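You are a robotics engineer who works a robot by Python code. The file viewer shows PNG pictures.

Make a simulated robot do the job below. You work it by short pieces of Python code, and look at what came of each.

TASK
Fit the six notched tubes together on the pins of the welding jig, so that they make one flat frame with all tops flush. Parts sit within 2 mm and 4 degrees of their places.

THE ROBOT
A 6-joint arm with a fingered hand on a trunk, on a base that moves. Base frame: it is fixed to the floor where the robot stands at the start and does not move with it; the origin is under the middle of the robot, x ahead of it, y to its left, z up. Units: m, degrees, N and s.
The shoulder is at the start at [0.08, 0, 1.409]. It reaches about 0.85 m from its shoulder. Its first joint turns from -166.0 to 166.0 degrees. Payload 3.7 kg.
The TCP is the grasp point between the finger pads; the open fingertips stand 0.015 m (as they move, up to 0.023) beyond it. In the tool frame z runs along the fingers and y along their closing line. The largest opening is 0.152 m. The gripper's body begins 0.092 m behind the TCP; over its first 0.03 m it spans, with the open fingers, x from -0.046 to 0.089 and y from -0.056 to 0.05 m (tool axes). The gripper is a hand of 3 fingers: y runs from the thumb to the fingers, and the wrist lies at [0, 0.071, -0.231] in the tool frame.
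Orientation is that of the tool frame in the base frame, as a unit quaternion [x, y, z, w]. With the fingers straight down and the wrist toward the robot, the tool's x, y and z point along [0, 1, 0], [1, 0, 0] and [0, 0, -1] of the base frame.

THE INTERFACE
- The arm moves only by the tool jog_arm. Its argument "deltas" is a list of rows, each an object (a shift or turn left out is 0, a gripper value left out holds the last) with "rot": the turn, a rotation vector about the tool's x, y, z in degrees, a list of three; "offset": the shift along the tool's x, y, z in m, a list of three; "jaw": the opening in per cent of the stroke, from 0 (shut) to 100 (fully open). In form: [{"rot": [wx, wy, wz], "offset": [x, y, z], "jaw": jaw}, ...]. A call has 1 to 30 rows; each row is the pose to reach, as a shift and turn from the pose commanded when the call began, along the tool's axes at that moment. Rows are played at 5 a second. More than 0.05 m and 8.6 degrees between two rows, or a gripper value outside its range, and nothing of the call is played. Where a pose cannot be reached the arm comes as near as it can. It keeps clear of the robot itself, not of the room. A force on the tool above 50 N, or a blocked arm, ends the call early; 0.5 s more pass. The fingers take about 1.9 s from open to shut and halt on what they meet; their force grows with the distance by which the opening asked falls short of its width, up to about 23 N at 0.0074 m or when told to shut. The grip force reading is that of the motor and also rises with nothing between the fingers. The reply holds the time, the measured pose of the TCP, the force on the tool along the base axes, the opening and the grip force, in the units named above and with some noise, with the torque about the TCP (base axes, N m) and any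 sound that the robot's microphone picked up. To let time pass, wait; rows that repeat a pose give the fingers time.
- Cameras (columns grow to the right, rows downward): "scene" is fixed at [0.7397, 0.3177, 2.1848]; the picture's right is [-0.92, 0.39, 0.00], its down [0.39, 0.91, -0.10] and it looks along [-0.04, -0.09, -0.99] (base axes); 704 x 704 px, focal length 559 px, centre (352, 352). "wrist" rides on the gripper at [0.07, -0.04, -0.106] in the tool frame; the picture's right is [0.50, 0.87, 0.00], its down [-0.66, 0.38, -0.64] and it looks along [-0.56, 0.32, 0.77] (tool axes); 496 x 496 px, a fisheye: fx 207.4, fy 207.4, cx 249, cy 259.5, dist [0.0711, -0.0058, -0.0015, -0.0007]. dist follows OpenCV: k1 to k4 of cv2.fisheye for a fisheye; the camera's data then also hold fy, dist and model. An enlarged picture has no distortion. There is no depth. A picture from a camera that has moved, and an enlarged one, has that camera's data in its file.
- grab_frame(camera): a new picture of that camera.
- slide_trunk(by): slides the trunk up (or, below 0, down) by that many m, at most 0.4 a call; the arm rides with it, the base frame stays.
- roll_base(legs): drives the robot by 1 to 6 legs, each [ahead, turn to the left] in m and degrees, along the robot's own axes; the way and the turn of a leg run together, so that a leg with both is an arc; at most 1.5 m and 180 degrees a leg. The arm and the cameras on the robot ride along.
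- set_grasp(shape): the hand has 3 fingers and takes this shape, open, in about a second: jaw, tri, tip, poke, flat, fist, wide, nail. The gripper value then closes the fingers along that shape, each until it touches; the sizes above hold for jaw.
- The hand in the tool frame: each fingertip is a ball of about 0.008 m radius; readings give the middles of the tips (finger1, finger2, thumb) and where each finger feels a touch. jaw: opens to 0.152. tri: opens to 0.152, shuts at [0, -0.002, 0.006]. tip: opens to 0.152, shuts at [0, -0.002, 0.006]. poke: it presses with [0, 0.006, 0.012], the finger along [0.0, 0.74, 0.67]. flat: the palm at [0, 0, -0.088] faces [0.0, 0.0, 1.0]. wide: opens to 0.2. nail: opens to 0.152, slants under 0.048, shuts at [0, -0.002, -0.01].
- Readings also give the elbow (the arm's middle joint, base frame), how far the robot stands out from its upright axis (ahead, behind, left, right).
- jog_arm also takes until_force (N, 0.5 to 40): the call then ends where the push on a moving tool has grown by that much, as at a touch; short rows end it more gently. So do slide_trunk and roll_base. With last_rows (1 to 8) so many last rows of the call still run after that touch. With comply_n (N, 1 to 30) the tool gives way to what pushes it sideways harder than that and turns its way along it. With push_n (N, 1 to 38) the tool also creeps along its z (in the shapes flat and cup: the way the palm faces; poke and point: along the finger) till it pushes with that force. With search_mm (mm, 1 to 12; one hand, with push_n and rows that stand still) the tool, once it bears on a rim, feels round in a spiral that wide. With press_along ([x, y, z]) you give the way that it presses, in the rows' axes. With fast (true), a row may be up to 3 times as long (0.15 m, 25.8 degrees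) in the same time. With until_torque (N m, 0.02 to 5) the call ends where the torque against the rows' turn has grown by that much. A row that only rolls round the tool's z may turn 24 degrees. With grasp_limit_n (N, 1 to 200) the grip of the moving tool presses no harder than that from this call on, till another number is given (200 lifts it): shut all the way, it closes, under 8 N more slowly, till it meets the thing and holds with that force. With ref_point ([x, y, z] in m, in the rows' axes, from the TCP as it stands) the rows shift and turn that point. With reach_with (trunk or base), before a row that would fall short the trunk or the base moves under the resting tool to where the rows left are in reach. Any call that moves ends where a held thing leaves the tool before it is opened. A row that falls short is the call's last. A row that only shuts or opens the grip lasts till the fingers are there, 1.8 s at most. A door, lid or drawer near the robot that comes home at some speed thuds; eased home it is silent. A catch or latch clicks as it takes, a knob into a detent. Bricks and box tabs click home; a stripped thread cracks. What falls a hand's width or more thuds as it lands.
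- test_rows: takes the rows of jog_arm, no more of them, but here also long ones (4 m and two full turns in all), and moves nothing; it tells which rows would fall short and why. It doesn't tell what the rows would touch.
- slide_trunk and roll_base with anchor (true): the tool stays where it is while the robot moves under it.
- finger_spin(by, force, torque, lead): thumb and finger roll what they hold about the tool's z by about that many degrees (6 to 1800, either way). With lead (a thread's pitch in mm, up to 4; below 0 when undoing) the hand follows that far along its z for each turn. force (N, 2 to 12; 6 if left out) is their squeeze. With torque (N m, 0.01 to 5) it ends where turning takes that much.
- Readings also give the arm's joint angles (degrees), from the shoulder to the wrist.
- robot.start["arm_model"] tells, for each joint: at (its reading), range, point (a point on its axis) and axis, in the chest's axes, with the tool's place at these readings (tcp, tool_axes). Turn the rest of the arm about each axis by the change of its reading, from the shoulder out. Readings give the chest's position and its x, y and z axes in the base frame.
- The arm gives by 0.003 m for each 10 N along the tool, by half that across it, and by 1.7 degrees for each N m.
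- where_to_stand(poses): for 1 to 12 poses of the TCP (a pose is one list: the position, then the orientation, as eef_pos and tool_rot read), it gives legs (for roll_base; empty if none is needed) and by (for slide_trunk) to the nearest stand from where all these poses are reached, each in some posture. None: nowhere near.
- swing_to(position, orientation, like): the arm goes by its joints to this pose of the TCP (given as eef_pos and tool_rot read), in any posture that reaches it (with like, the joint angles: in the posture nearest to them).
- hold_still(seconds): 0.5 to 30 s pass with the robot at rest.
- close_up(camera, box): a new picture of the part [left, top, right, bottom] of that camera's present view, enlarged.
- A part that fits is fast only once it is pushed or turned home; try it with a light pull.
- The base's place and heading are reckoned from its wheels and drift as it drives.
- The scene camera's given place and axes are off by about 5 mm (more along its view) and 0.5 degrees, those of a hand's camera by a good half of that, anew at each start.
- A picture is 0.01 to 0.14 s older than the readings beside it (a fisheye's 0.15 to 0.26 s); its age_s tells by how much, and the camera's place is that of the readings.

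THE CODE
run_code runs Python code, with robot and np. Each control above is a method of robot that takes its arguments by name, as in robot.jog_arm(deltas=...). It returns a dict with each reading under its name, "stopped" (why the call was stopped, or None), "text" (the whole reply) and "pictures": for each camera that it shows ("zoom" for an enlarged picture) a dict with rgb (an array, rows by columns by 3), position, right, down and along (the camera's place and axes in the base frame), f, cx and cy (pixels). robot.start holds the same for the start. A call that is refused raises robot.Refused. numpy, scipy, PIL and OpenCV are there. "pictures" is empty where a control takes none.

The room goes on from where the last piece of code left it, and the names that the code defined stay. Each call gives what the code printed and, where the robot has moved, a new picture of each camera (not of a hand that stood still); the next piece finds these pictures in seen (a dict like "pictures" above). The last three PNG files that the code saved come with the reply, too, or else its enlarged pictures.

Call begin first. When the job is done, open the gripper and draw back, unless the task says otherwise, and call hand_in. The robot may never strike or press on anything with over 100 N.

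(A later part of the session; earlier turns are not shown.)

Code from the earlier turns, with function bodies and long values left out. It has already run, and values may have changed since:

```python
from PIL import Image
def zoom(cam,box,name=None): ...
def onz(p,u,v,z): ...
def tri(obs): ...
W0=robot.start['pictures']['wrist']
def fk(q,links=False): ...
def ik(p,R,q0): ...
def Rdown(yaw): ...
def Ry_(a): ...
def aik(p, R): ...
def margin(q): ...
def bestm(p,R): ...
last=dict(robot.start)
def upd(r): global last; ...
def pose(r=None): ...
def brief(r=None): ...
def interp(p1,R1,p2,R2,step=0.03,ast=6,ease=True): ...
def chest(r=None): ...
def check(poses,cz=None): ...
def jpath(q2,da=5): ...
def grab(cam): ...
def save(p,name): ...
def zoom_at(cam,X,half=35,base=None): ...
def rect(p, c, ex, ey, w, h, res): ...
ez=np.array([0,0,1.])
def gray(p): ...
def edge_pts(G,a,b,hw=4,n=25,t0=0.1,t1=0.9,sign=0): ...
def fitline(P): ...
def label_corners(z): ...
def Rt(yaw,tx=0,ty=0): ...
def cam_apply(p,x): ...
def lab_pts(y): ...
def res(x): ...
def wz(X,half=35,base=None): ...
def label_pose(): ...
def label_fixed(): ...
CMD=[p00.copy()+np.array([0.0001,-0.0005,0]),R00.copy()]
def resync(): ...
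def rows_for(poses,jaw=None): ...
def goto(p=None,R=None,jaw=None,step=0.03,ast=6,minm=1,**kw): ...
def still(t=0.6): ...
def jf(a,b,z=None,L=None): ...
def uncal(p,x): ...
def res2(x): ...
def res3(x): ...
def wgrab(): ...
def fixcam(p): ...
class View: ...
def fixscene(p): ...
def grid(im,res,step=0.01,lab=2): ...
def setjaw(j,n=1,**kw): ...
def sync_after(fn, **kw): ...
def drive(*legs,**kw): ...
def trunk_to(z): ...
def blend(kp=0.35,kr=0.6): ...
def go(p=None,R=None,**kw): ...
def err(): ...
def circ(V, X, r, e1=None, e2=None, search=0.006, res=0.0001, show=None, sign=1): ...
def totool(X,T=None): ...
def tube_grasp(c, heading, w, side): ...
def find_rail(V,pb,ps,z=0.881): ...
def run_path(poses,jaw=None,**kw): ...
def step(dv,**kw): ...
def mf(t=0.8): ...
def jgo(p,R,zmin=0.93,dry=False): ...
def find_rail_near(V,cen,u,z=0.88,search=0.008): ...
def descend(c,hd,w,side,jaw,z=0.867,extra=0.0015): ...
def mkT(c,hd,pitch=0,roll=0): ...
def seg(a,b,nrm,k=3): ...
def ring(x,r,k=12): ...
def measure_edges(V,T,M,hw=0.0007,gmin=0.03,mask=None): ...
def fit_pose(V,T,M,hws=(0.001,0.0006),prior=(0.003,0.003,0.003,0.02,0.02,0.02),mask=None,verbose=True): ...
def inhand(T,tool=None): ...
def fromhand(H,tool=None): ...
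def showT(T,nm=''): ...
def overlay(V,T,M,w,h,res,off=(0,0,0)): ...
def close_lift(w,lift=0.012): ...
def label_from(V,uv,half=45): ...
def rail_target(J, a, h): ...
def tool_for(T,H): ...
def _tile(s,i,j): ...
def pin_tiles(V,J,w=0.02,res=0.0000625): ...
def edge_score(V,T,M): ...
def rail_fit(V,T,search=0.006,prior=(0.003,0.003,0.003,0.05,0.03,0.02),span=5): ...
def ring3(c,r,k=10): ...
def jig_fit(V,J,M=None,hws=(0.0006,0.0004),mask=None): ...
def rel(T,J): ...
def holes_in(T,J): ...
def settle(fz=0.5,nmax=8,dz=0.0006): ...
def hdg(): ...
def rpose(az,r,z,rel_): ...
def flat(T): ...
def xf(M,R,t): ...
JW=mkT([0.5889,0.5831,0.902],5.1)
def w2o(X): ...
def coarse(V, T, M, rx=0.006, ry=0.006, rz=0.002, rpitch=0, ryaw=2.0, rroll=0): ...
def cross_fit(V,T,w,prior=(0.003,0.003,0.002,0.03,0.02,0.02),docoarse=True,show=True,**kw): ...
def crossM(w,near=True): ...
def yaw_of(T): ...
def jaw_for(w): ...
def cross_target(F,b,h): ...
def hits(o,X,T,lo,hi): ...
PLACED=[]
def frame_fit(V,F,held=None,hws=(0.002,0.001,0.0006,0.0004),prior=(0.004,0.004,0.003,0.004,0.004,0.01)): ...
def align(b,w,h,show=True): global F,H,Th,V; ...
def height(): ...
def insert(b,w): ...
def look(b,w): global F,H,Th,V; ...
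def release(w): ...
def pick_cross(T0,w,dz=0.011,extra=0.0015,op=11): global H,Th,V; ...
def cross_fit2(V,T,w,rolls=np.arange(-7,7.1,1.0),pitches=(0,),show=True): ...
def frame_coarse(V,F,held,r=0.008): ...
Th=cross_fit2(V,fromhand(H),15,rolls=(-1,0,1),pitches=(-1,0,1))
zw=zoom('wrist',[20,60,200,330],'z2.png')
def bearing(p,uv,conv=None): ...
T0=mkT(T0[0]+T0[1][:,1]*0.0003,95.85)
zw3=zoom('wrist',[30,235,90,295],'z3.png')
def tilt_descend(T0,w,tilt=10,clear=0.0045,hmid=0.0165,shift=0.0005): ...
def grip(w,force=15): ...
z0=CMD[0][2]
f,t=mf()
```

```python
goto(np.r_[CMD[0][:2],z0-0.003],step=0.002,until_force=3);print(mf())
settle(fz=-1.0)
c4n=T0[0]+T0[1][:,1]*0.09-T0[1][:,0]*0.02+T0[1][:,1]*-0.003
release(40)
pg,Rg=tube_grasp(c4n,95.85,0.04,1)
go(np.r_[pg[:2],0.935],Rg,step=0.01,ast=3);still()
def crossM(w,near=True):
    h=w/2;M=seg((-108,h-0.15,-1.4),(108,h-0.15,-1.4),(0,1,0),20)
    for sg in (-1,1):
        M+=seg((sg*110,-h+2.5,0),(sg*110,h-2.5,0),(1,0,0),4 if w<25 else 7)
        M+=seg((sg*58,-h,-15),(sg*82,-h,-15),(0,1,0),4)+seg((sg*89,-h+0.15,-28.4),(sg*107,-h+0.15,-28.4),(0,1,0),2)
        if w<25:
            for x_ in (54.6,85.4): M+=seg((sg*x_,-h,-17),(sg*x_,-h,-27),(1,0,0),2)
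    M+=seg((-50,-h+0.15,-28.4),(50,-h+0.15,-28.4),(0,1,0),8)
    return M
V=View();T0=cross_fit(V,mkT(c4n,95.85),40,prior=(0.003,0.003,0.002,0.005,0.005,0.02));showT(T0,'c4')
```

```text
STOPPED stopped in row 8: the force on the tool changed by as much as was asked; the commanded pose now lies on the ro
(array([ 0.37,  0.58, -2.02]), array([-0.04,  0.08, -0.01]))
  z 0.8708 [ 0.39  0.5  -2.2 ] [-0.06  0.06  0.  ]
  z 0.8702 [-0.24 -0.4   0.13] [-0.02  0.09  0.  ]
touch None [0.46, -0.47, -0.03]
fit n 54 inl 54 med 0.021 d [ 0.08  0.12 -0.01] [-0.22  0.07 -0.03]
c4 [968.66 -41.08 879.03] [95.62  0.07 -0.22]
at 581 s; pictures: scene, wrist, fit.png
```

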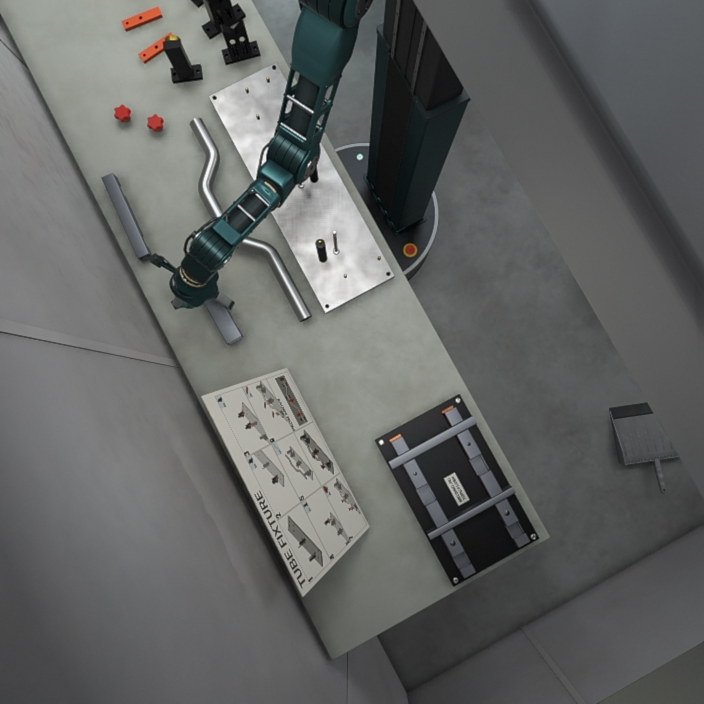

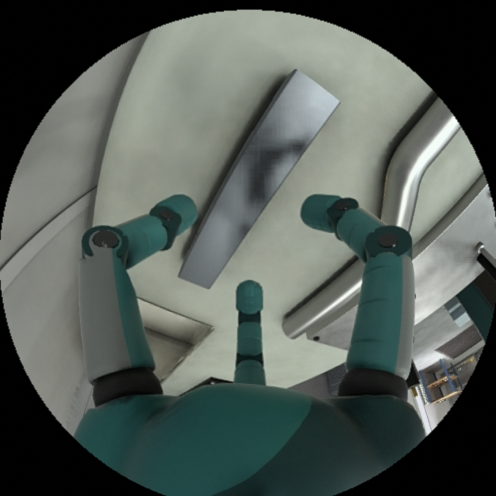

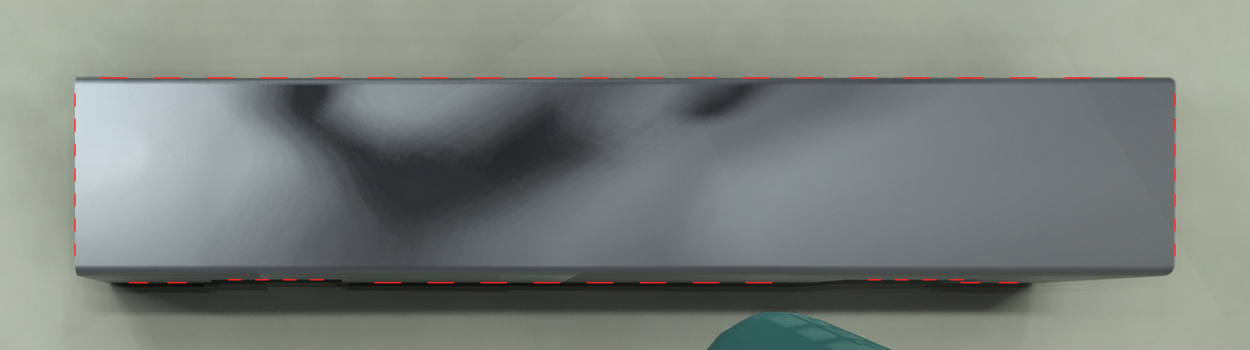

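```python
if pick_cross(T0,40,extra=0.003):
    Th=cross_fit2(V,Th,40,rolls=(-3,-1.5,0,1.5,3),pitches=(-0.6,0,0.6));H=inhand(Th);showT(H,'in tool')
```

```text
read-cmd [0.3 1.6 1.9] [ 0.24  0.09 -0.11]
F [-0.06  0.11 -0.3 ] touch None None
fit n 50 inl 48 med 0.016 d [0.2  0.04 0.32] [-0.42  0.26  0.13]
now [968.24 -41.74 878.55] [95.76  0.34 -0.63]
in tool [  0.62 -11.85 -10.52] [179.87  -0.34 179.37]
2.5 0.062 0.0
-1 0.0587 0.1
-3.5 0.0546 4.6
-6 0.0528 10.0
-8.5 0.0515 17.8
(array([-0.03, -0.16, -3.5 ]), array([-0.01,  0.05,  0.04])) 17.8 [[0.0241, 0.0144, 0.0037], [-0.0247, 0.0142, 0.0038], [0.0001, -0.0369, 0.006]]
fit n 44 inl 41 med 0.019 d [ 0.15 -0.2   0.07] [ 0.66 -0.    0.09]
in tool [  0.56 -11.77 -10.98] [ 179.98   -0.33 -179.98]
score 7.73 (3, 0)
fit n 44 inl 42 med 0.018 d [-0.05  0.21 -0.06] [-0.95 -0.01 -0.  ]
in tool [  0.56 -11.78 -10.98] [ 179.98   -0.33 -179.97]
at 595 s; pictures: scene, wrist, fit.png
```

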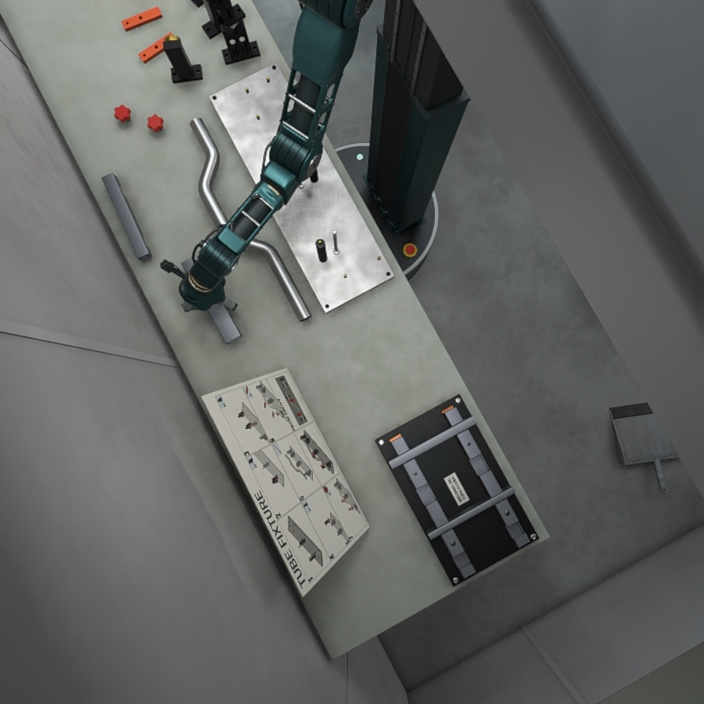

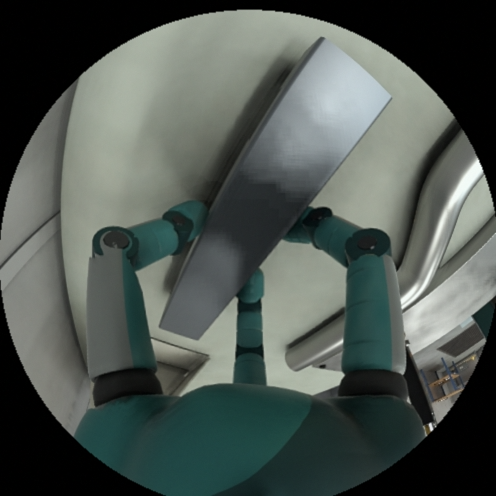

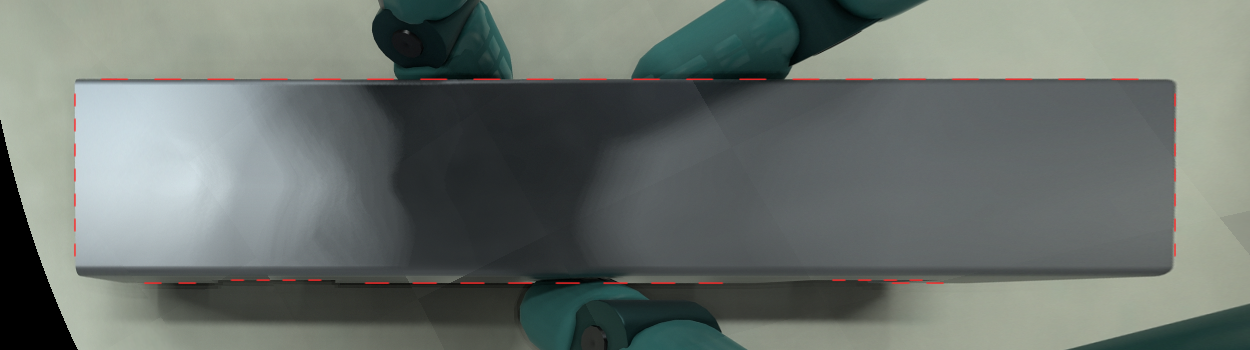

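```python
go(CMD[0]+[-0.01,-0.02,0.10],step=0.02);trunk_to(1.476)
go([0.92,-0.14,1.07],Rdown(160),step=0.02,ast=3)
drive((-0.15,0));blend()
upd(robot.roll_base(legs=[[0,93]],anchor=True));brief();err();resync()
```

```text
sync err [-0.5 -1.  -1.8] [ 0.13  0.16 -0.08]
sync err [ 0.  -2.3  1.6] [-0.06 -0.24  0.04]
p [ 0.7642 -0.126   1.0694] yaw 163.01 z [-0.0004 -0.0028 -1.    ] F [-0.5, 0.0, -5.1] T [0.01, 0.01, 0.01] gap 0.0518 gf 18.8 stop None
   q [85.5, 26.7, 0.0, 96.4, -19.0, -87.3, -155.1] base [0.2976, -0.2804, 99.2] chest z 1.4767 t 618.1
read-cmd [-5.5 20.6  0.4] [-0.25  0.02  2.97]
at 618 s; pictures: scene, wrist
```

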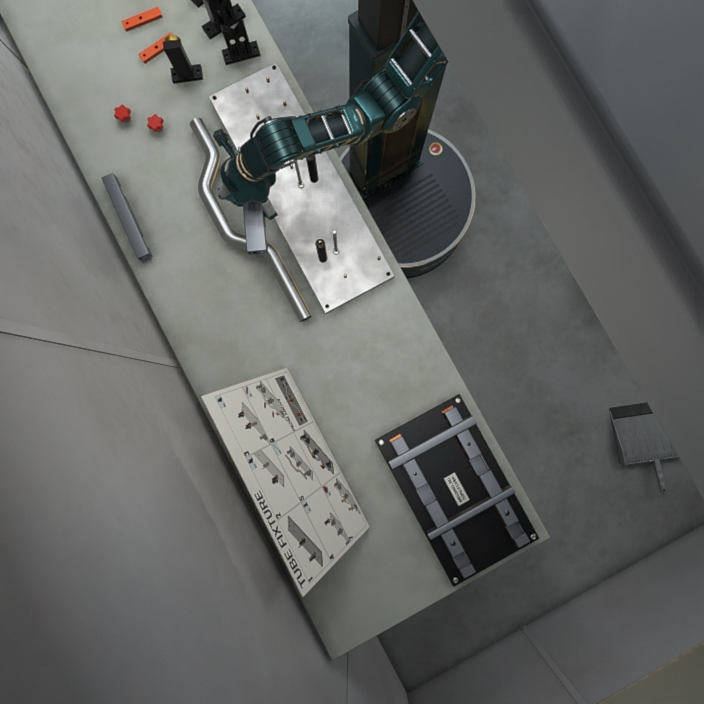

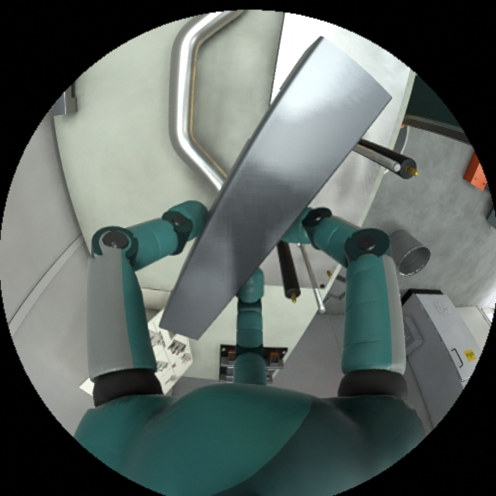

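```python
still();V=View()
im=V.ortho([0.58,0.30,0.85],np.array([1.,0,0]),np.array([0,-1.,0]),0.7,1.2,0.001)
Image.fromarray(grid(im,0.001,0.05,2)).save('z1.png')
zs=zoom('scene',[330,110,490,290],'z2.png')
```

```text
at 619 s; pictures: scene, wrist, z1.png, z2.png
```

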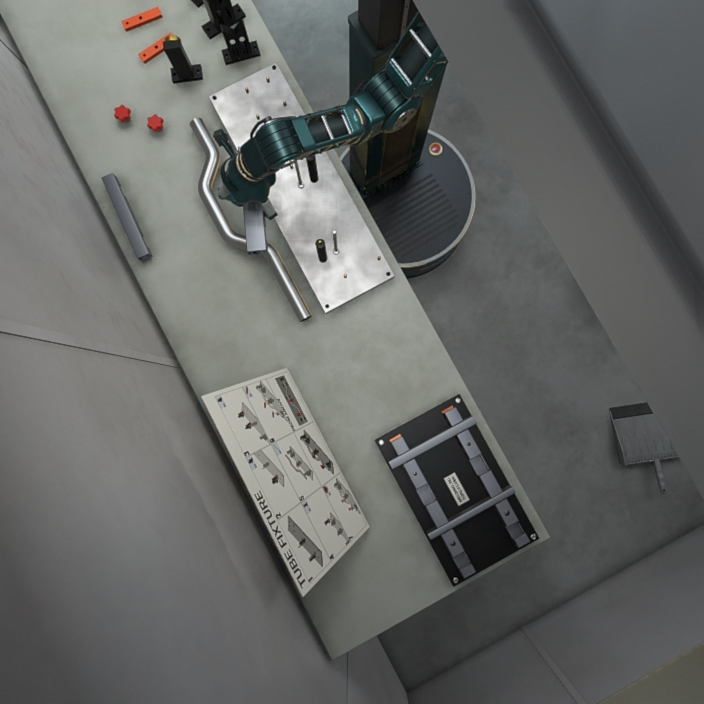

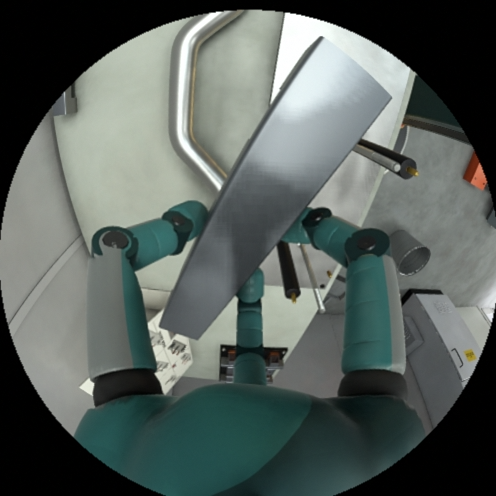

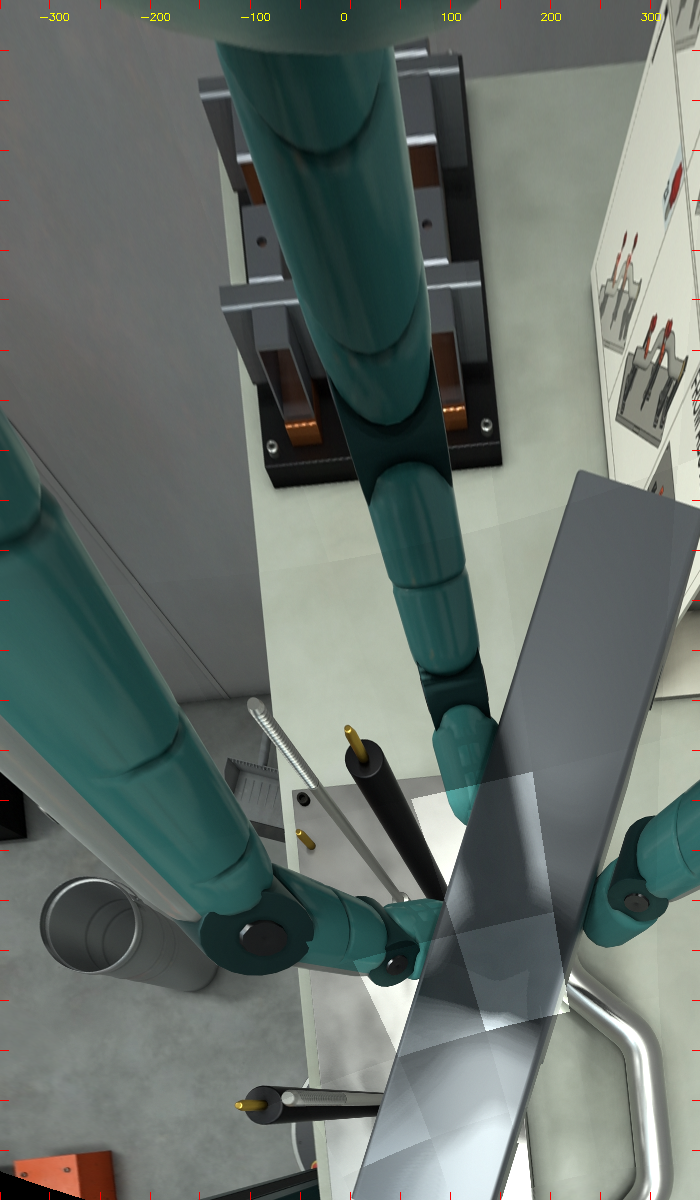

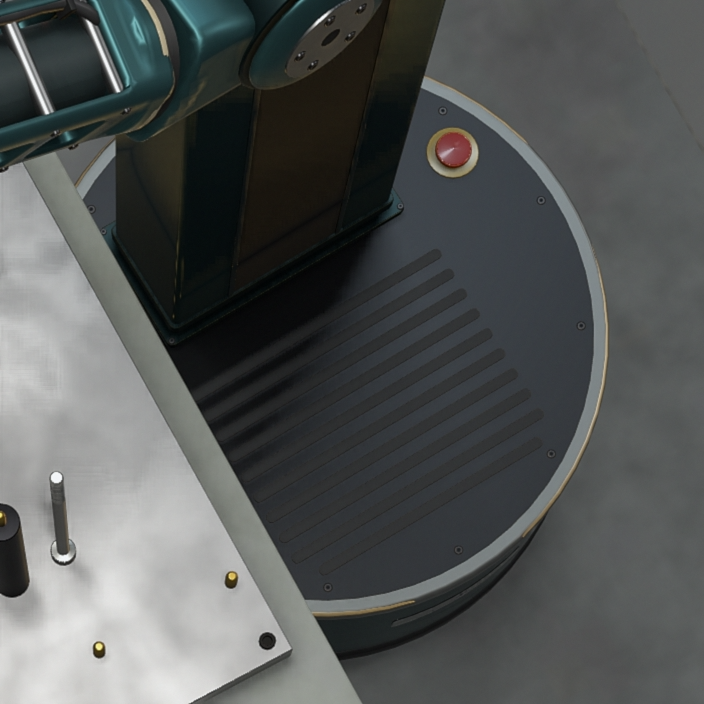

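```python
go([0.70,-0.20,1.07],Rdown(135),step=0.02,ast=3)
drive((0,-3.2),(0.45,0));blend();brief()
go([0.63,0.24,0.99],Rdown(112),step=0.02,ast=3)
drive((0.39,0));blend();brief()
F=mkT([0.599,0.608,0.901],5.5)
go(*tool_for(cross_target(F,-0.03,0.055),H),step=0.015,ast=3);still(1)
V=View()
```

```text
sync err [-0.8 -0.5 -0.5] [-0.35  0.05  0.01]
p [0.6616 0.2272 1.0692] yaw 131.47 z [-0.003  -0.0033 -1.    ] F [-0.2, 0.0, -3.7] T [0.01, 0.02, 0.0] gap 0.0518 gf 18.5 stop None
   q [90.5, 18.9, 0.0, 109.9, -31.7, -100.4, -140.7] base [0.2536, 0.1714, 95.1] chest z 1.4761 t 625.6
sync err [-0.1 -0.9  0.6] [-0.13  0.02  0.1 ]
p [0.5929 0.6215 0.9897] yaw 112.26 z [-0.0008 -0.0063 -1.    ] F [0.4, 0.1, -3.4] T [0.05, 0.04, 0.02] gap 0.0518 gf 17.8 stop None
   q [86.4, 12.0, 0.0, 101.3, -39.6, -99.5, -115.1] base [0.2155, 0.5547, 95.2] chest z 1.4756 t 631.1
at 635 s; pictures: scene, wrist
```

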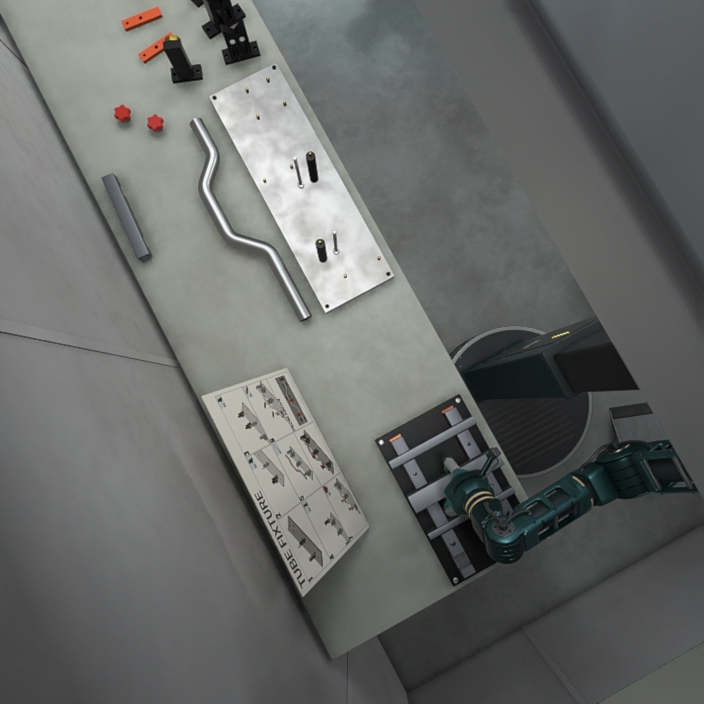

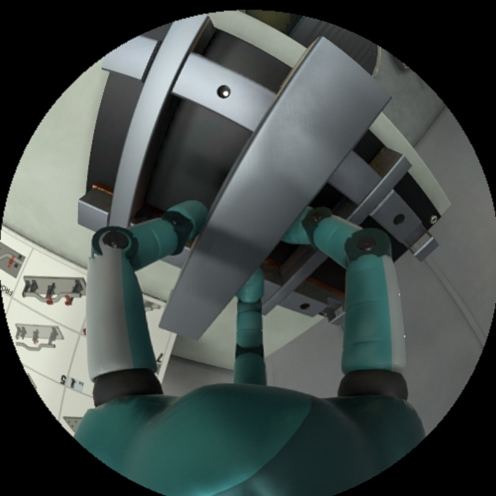

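```python
Th=cross_fit2(V,fromhand(H),40,rolls=(-1,0,1),pitches=(-0.6,0,0.6));H=inhand(Th);showT(H,'in tool')
def F_from_holes(V,ps,pl,z=0.901):
    sh=[];a,_=circ(V,onz(V.p,*ps,z),0.0043,show=sh,search=0.003);b,_=circ(V,onz(V.p,*pl,z),0.0063,show=sh,search=0.004)
    Image.fromarray(np.concatenate(sh,1)).save('holes.png')
    o=V.p['position'];k=0.175/np.linalg.norm(a-b);print('scale',k);a=o+(a-o)*k;b=o+(b-o)*k
    y=(b-a)/0.175;x=np.cross(y,ez);return (a+y*0.083+x*0.07,np.c_[x,y,ez])
F0=F_from_holes(V,(223,92),(399,219));showT(F0,'F0')
F,M=frame_fit(V,F0,(Th,40),hws=(0.0015,0.001,0.0006,0.0004));showT(F,'F');showT(rel(Th,F),'tube in F')
Image.fromarray(overlay(V,F,M,0.24,0.36,0.0003,(0,0.0,0))).save('z1.png')
```

```text
score 6.79 (0, -0.6)
fit n 41 inl 39 med 0.028 d [ 0. -0. -0.] [0.02 0.   0.  ]
in tool [  0.54 -12.07 -10.84] [ 179.96   -0.44 -179.73]
scale 0.9959862403641201
F0 [598.06 614.16 901.59] [5.46 0.   0.  ]
fit n 79 inl 64 med 0.043 d [ 0.05  0.19 -0.13] [-0.11  0.16  0.04]
F [598.09 614.36 901.46] [ 5.5   0.16 -0.11]
tube in F [  0.19 -36.61  54.51] [ 0.03 -0.27  0.35]
at 635 s; pictures: fit.png, holes.png, z1.png
```

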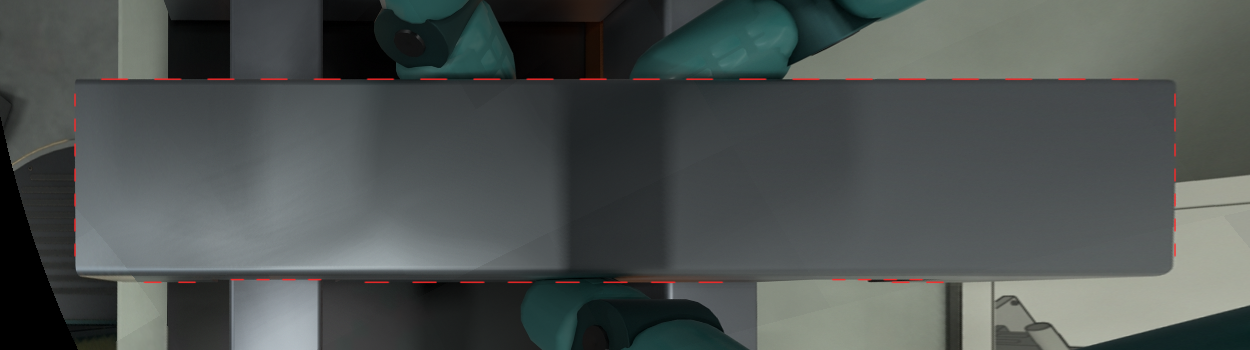

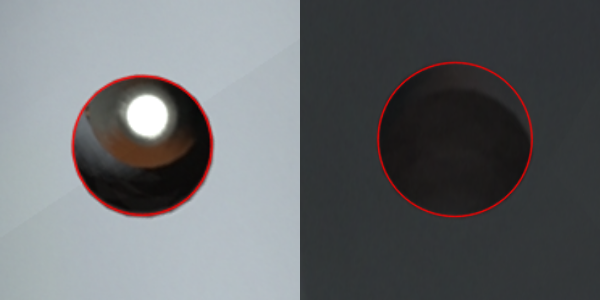

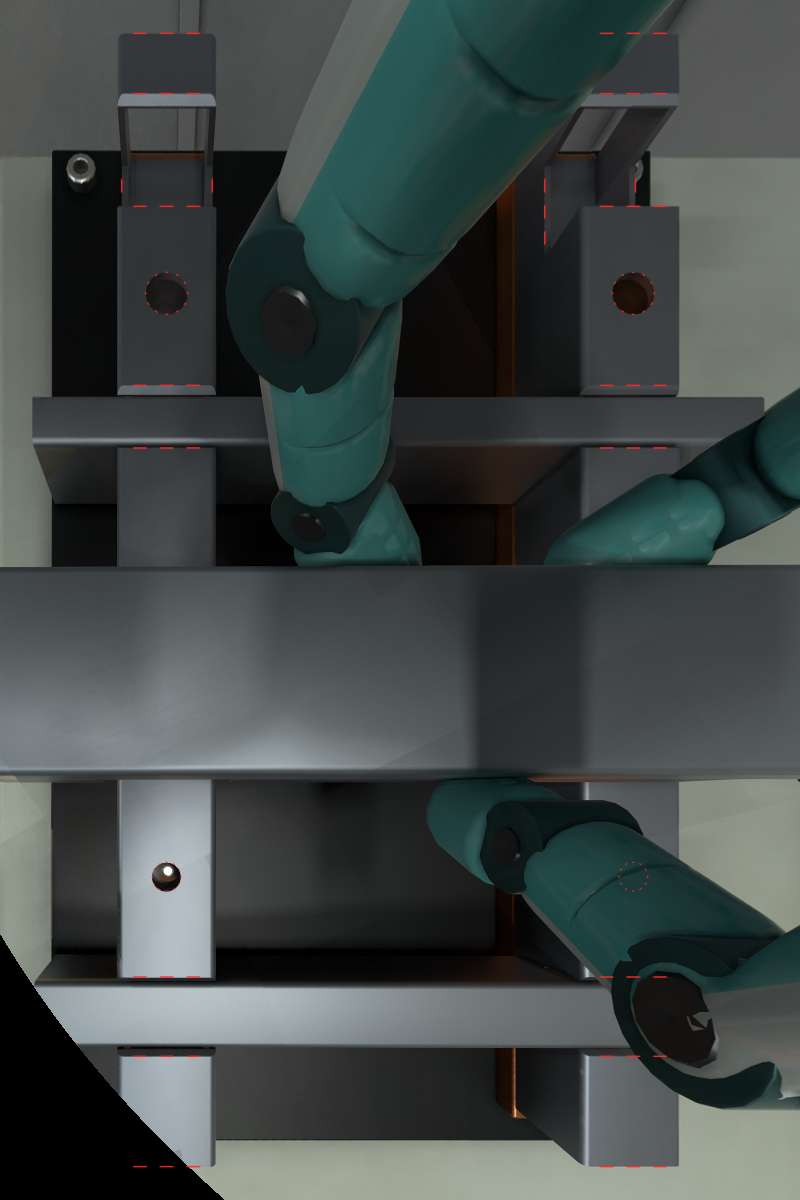

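```python
goto(*tool_for(cross_target(F,-0.03,0.042),H),step=0.004,ast=1)
align(-0.03,40,0.020)
```

```text
fit n 42 inl 38 med 0.028 d [ 0.07 -0.04  0.05] [ 0.05 -0.03 -0.  ]
fit n 76 inl 67 med 0.037 d [ 0.4  -1.21 -0.16] [-0.03 -0.   -0.01]
in tool [  0.46 -12.1  -10.89] [ 179.96   -0.41 -179.68]
F [598.61 613.2  901.3 ] [ 5.49  0.16 -0.13]
tube in F [ -0.32 -28.84  20.19] [ 0.01 -0.03  0.07]
force [ 0.56 -0.32 -3.82]
at 640 s; pictures: scene, wrist, fit.png, z1.png
```

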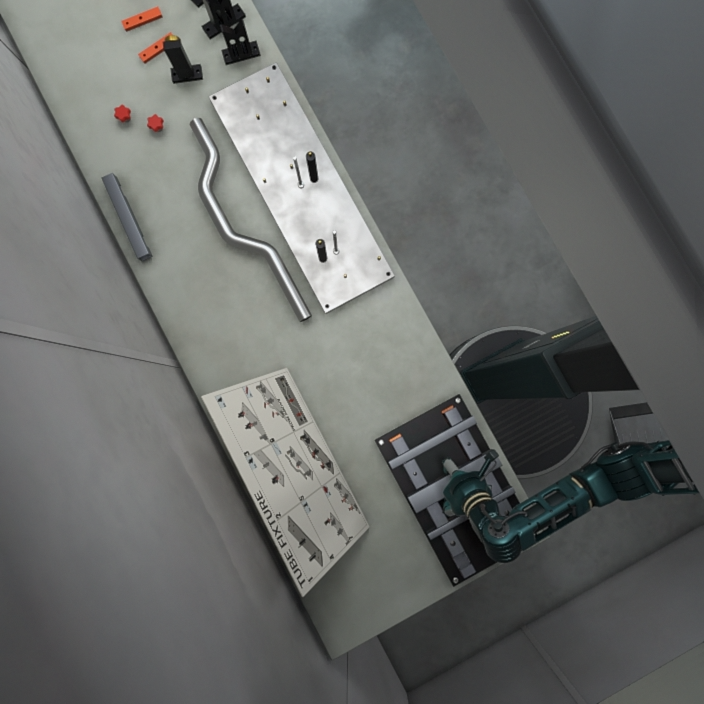

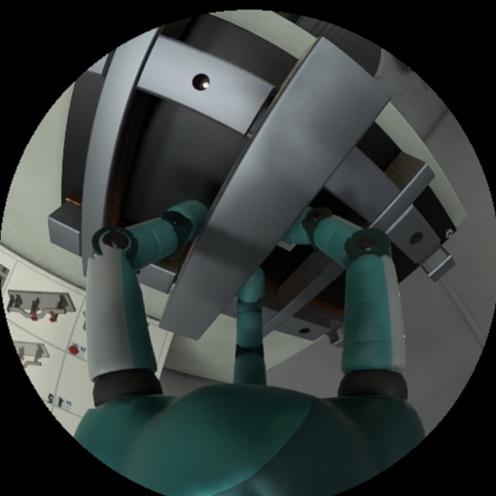

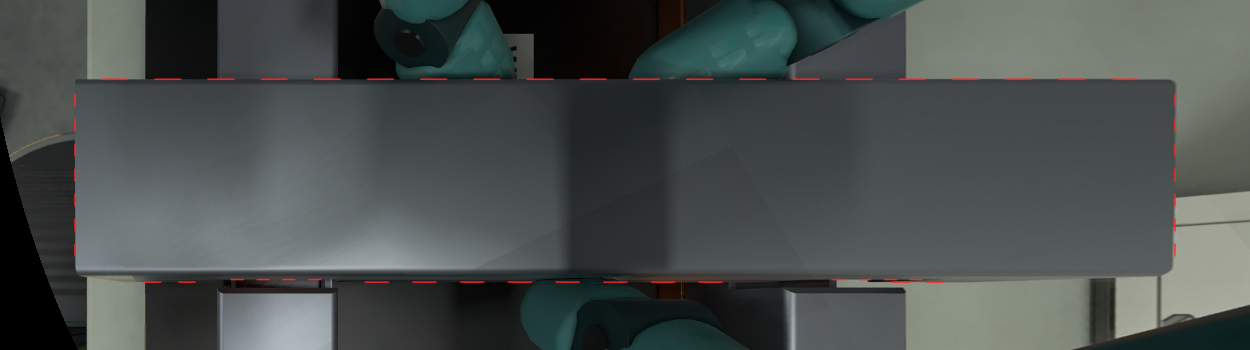

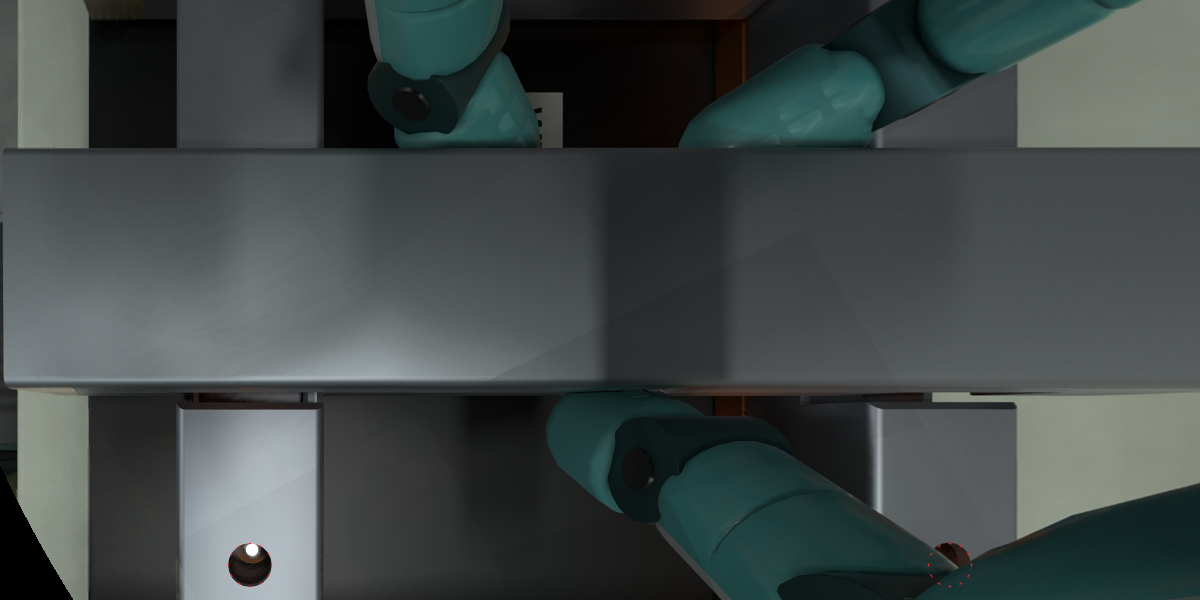

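```python
F=(F[0]+F[1]@[-0.0001,0.0003,0],F[1])
insert(-0.03,40)
if height()<0.002: ok=settle(fz=2.5)
look(-0.03,40)
```

```text
(array([ 2.27,  1.31, -2.52]), array([ 0.04, -0.09,  0.03])) h 9.0
(array([ 2.94,  1.66, -1.41]), array([-0.02, -0.02, -0.02])) h -1.0
  z 0.8888 [ 2.5   1.33 -0.7 ] [-0.06  0.01  0.02]
  z 0.8882 [0.45 2.71 2.12] [-0.04  0.   -0.02]
  z 0.8876 [0.44 2.88 4.88] [-0.07  0.05 -0.01]
fit n 38 inl 27 med 0.053 d [0.03 0.05 0.18] [-0.04  0.05  0.05]
fit n 77 inl 68 med 0.037 d [ 0.34  0.3  -2.07] [ 0.21 -0.28 -0.02]
in tool [  0.08 -11.83 -11.67] [-179.89   -0.46 -179.72]
F [598.78 613.81 899.23] [ 5.47 -0.12  0.08]
tube in F [  0.05 -30.02   0.16] [-0.14  0.34 -0.26]
at 652 s; pictures: scene, wrist, fit.png, z1.png
```

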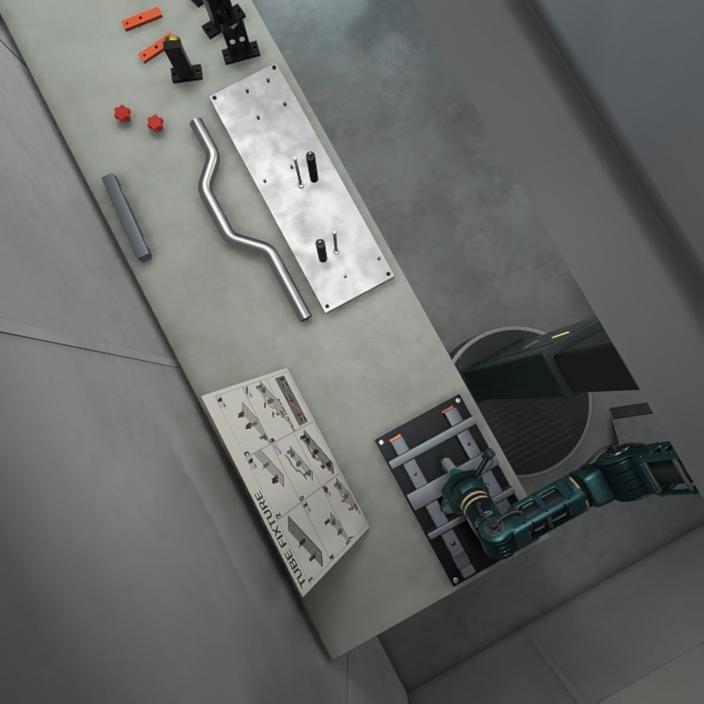

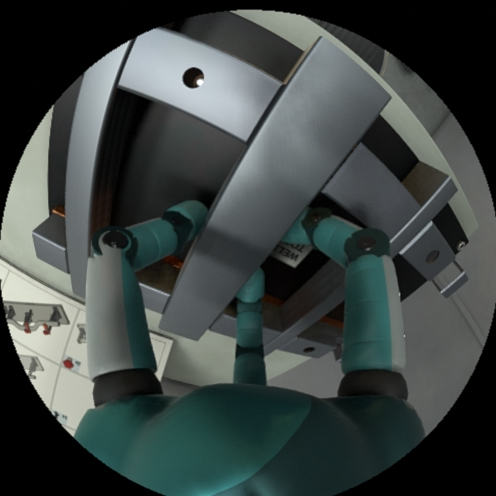

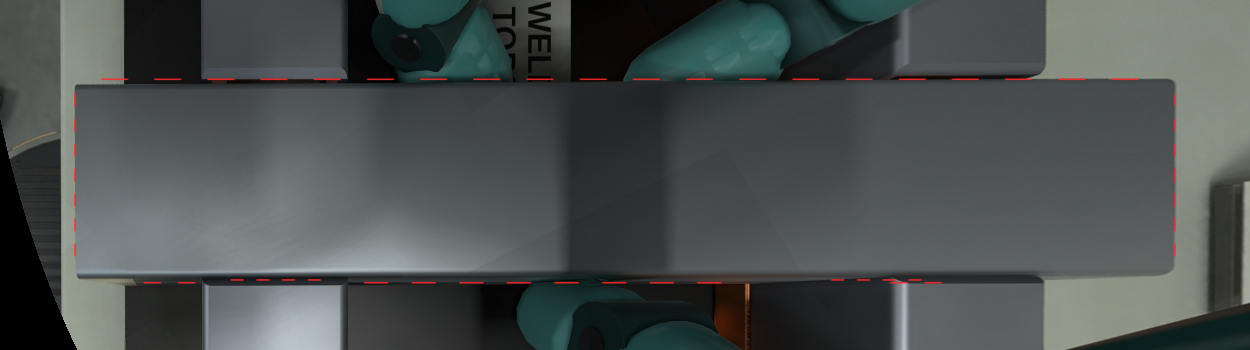

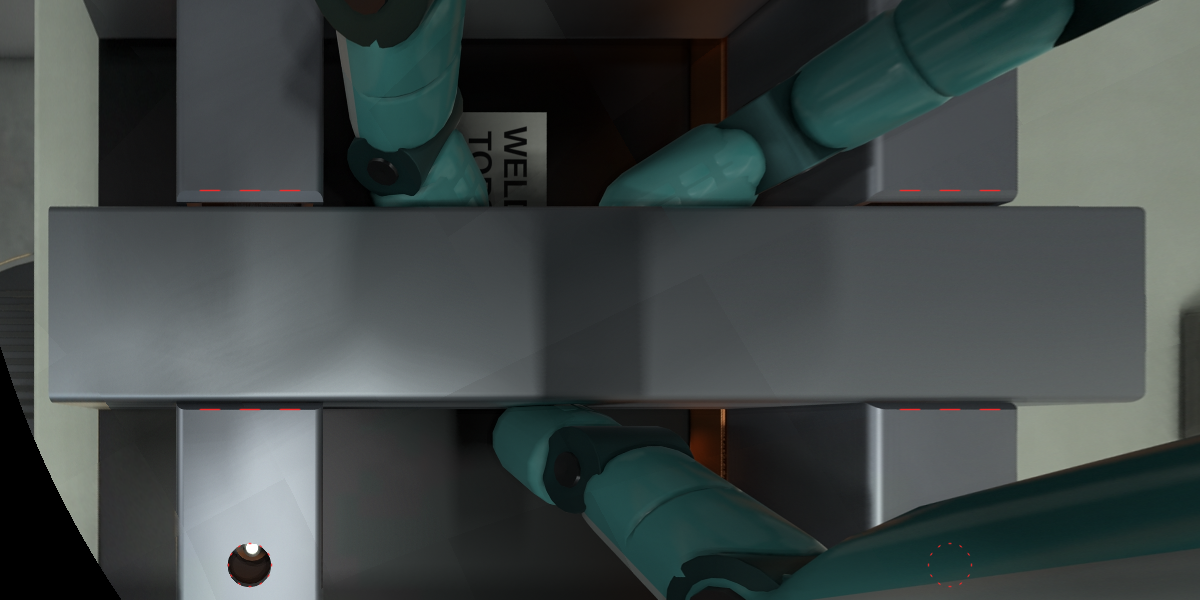

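```python
release(40);PLACED.append((-0.03,40));F=flat((F[0]+[0,0,0.002],F[1]))
go(CMD[0]+[0,0,0.05],Rdown(100))
go(CMD[0]+[0,0,0.07],Rdown(125))
print('floor plate',onz(W0,177,329,0.0),onz(W0,140,320,0.0))
drive((-0.30,0));blend()
jgo(*rpose(5,0.40,1.10,150),zmin=1.0)
drive((-0.45,0));blend();still();brief()
```

```text
touch [[0.0563, 0.0265, -0.0117], [-0.0551, 0.0267, -0.0127], None] [2.49, -1.01, 0.26]
STOPPED stopped in row 3: the force on the tool changed by as much as was asked; the commanded pose now lies on the ro
OFF TARGET [-0.0008 -0.     -0.0098] time_s: 661.6
eef_pos: [0.5999, 0.5956, 0.9425]
tool_rot: [-0.088, 0.996, 0.002, -0.004]
contact_force: [0.3, -0.1, 0.4]
wrist_torque: [0.01, 0.01, 0.03]
finger_gap: 0.0747
grasp_force: 0.1
shape: jaw
fingertips: [[0.0398, 0.0228, 0.0058], [-0.0405, 0.0225, 0.0064], [0.0001, -0.0451, 0.0064]]
joint angles: [90.5, 13.9, 0.0, 88.3, -39.9, -96.3, -102.0]
elbow: [0.3255, 0.644, 1.1566]
joints allow a turn about the tool's z of: [30.0, -60.0]
trunk travel left (down, up): [-0.836, 0.004]
robot x, y, heading: [0.2155, 0.5547, 95.2]
stands out: [0.268, 0.268, 0.304, 0.455]
chest position: [0.2182, 0.5527, 1.4754]
chest axes: [[-0.091, 0.9958, 0.0], [-0.9958, -0.091, 0.0004], [0.0004, 0.0, 1.0]]
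floor plate [ 0.6196 -1.5947  0.    ] [ 0.1942 -1.6833 -0.    ]
sync err [ 0.2 -0.6  1. ] [ 0.16 -0.29 -0.13]
margin 12 12 n 24 min [0.1656 0.3258 1.0177] max [0.6275 0.7294 1.1   ]
sync err [ 0.1  1.5 -1.7] [-0.02  0.07  0.03]
p [0.2114 0.2642 1.0984] yaw -109.58 z [ 0.0036 -0.0027 -1.    ] F [0.3, 0.8, -0.2] T [-0.03, 0.04, -0.04] gap 0.0743 gf 0.1 stop None
   q [-10.9, 17.6, 0.0, 119.7, -22.8, -102.3, -156.3] base [0.2846, -0.2067, 95.4] chest z 1.4758 t 675.6
at 676 s; pictures: scene, wrist
```

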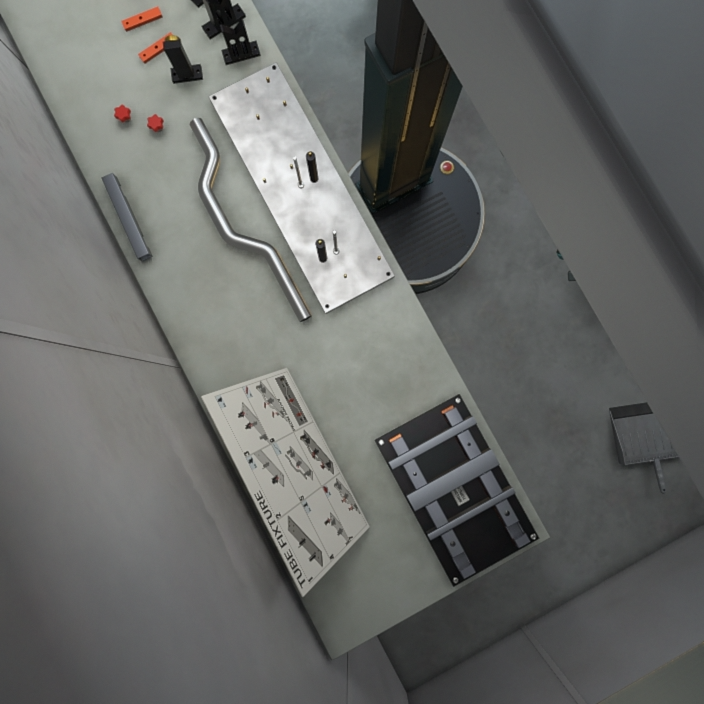

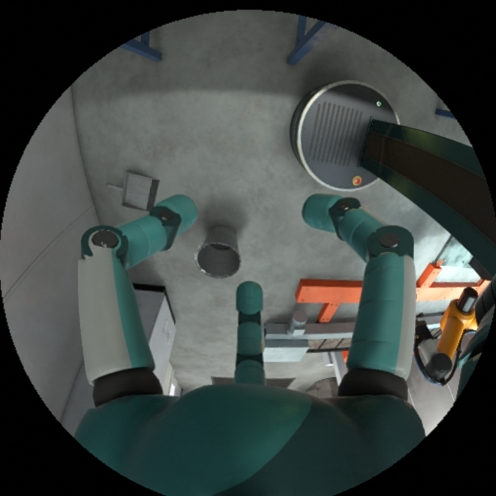

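```python
zs=zoom('scene',[375,390,555,590],'z1.png')
VS=View('scene',T=108)
im=VS.ortho(JW[0]-[0,0,0.001],JW[1][:,1],JW[1][:,0],0.37,0.25,0.0003)
Image.fromarray(grid(im,0.0003)).save('z2.png')
V=View();print('leg3',onz(V.p,437,112,0.0),'leg2',onz(V.p,290,63,0.0))
```

```text
leg3 [ 0.6907 -0.849   0.    ] leg2 [0.5847 0.1196 0.    ]
at 676 s; pictures: z1.png, z2.png
```

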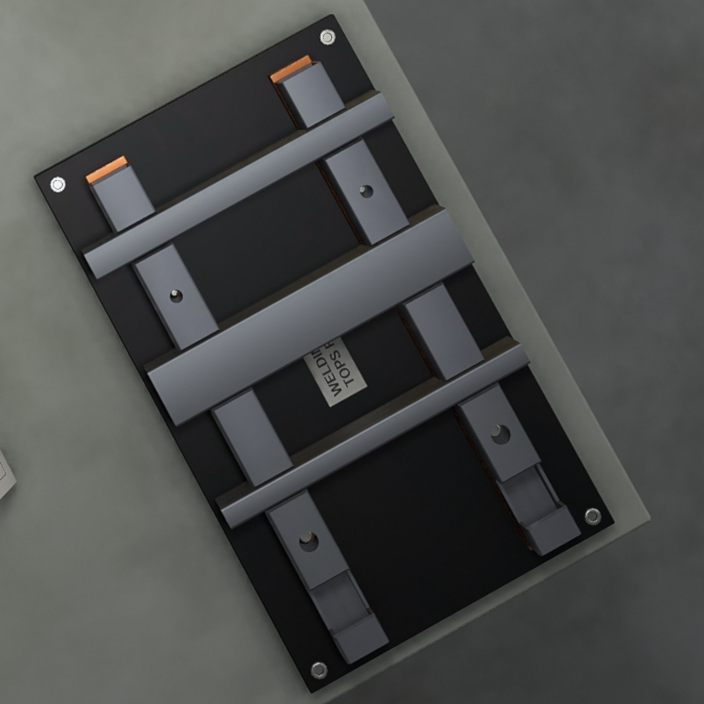

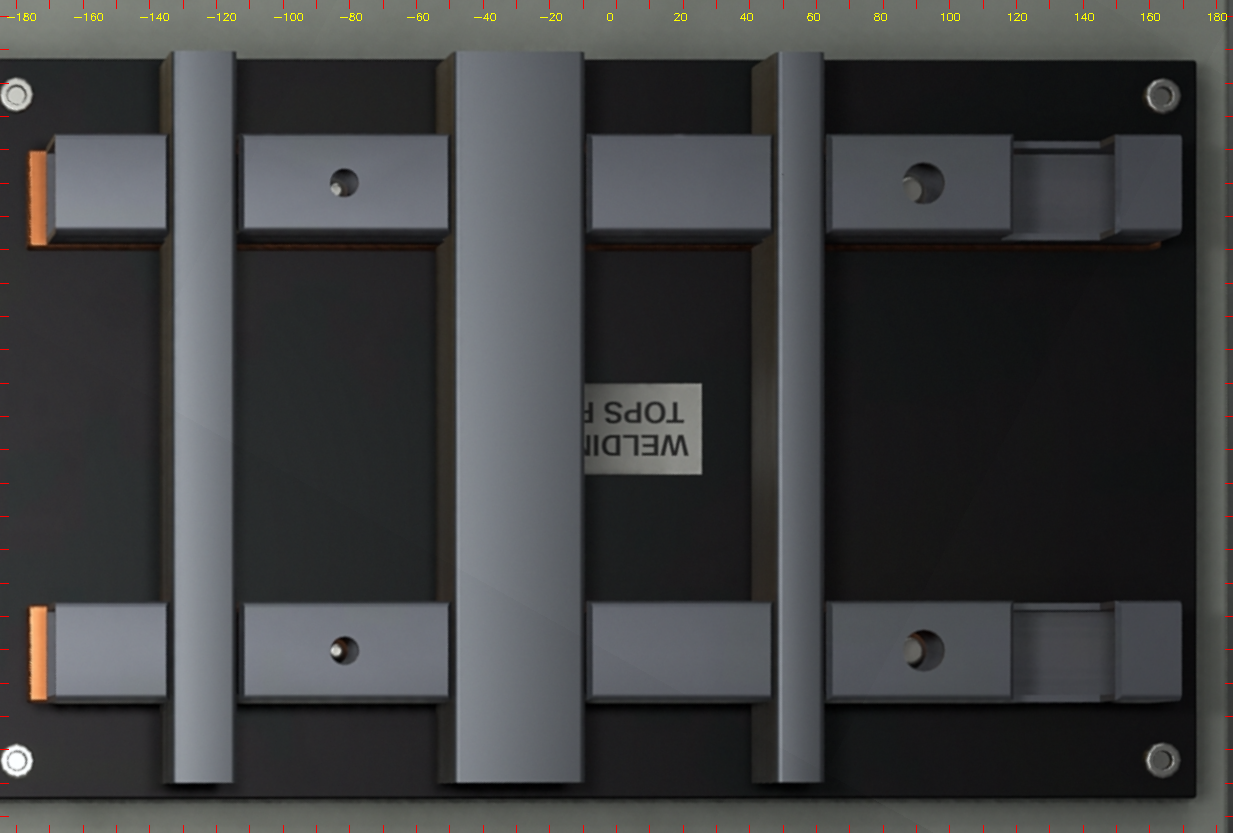

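```python
drive((-0.33,0));blend()
drive((0,-92),(0.14,0));blend();brief()
c3=w2o([1.059,-0.323,0.88]);print(c3)
go(c3+[-0.11,-0.02,0.18],Rt(170,0,0));trunk_to(1.43)
go(c3+[-0.07,0,0.10],Rt(182.5,10,0));still();brief();print(last['elbow'])
V=View()
```

```text
sync err [ 0.6 -1.   0.1] [ 0.17 -0.1  -0.07]
sync err [-0.5  3.4 -0.5] [0.17 0.11 0.02]
p [ 0.9385 -0.5081  1.0978] yaw 154.84 z [-0.0061 -0.0015 -1.    ] F [-0.3, 0.3, -0.4] T [0.0, 0.07, 0.01] gap 0.0743 gf 0.1 stop None
   q [-11.0, 17.6, 0.0, 119.7, -22.8, -102.2, -156.3] base [0.4612, -0.5406, -0.3] chest z 1.4758 t 683.8
[ 1.0748 -0.2892  0.8792]
sync err [-0.9  1.2 -0. ] [ 0.08 -0.09  0.01]
p [ 1.0039 -0.2901  0.9784] yaw -177.45 z [ 0.1663  0.0008 -0.9861] F [-0.6, -0.3, -0.7] T [0.01, -0.03, -0.01] gap 0.0743 gf 0.1 stop None
   q [-35.0, 25.0, 0.0, 84.9, -26.3, -67.4, -147.2] base [0.4612, -0.5406, -0.3] chest z 1.4307 t 690.2
[0.6832, -0.4393, 1.1359]
at 690 s; pictures: scene, wrist
```

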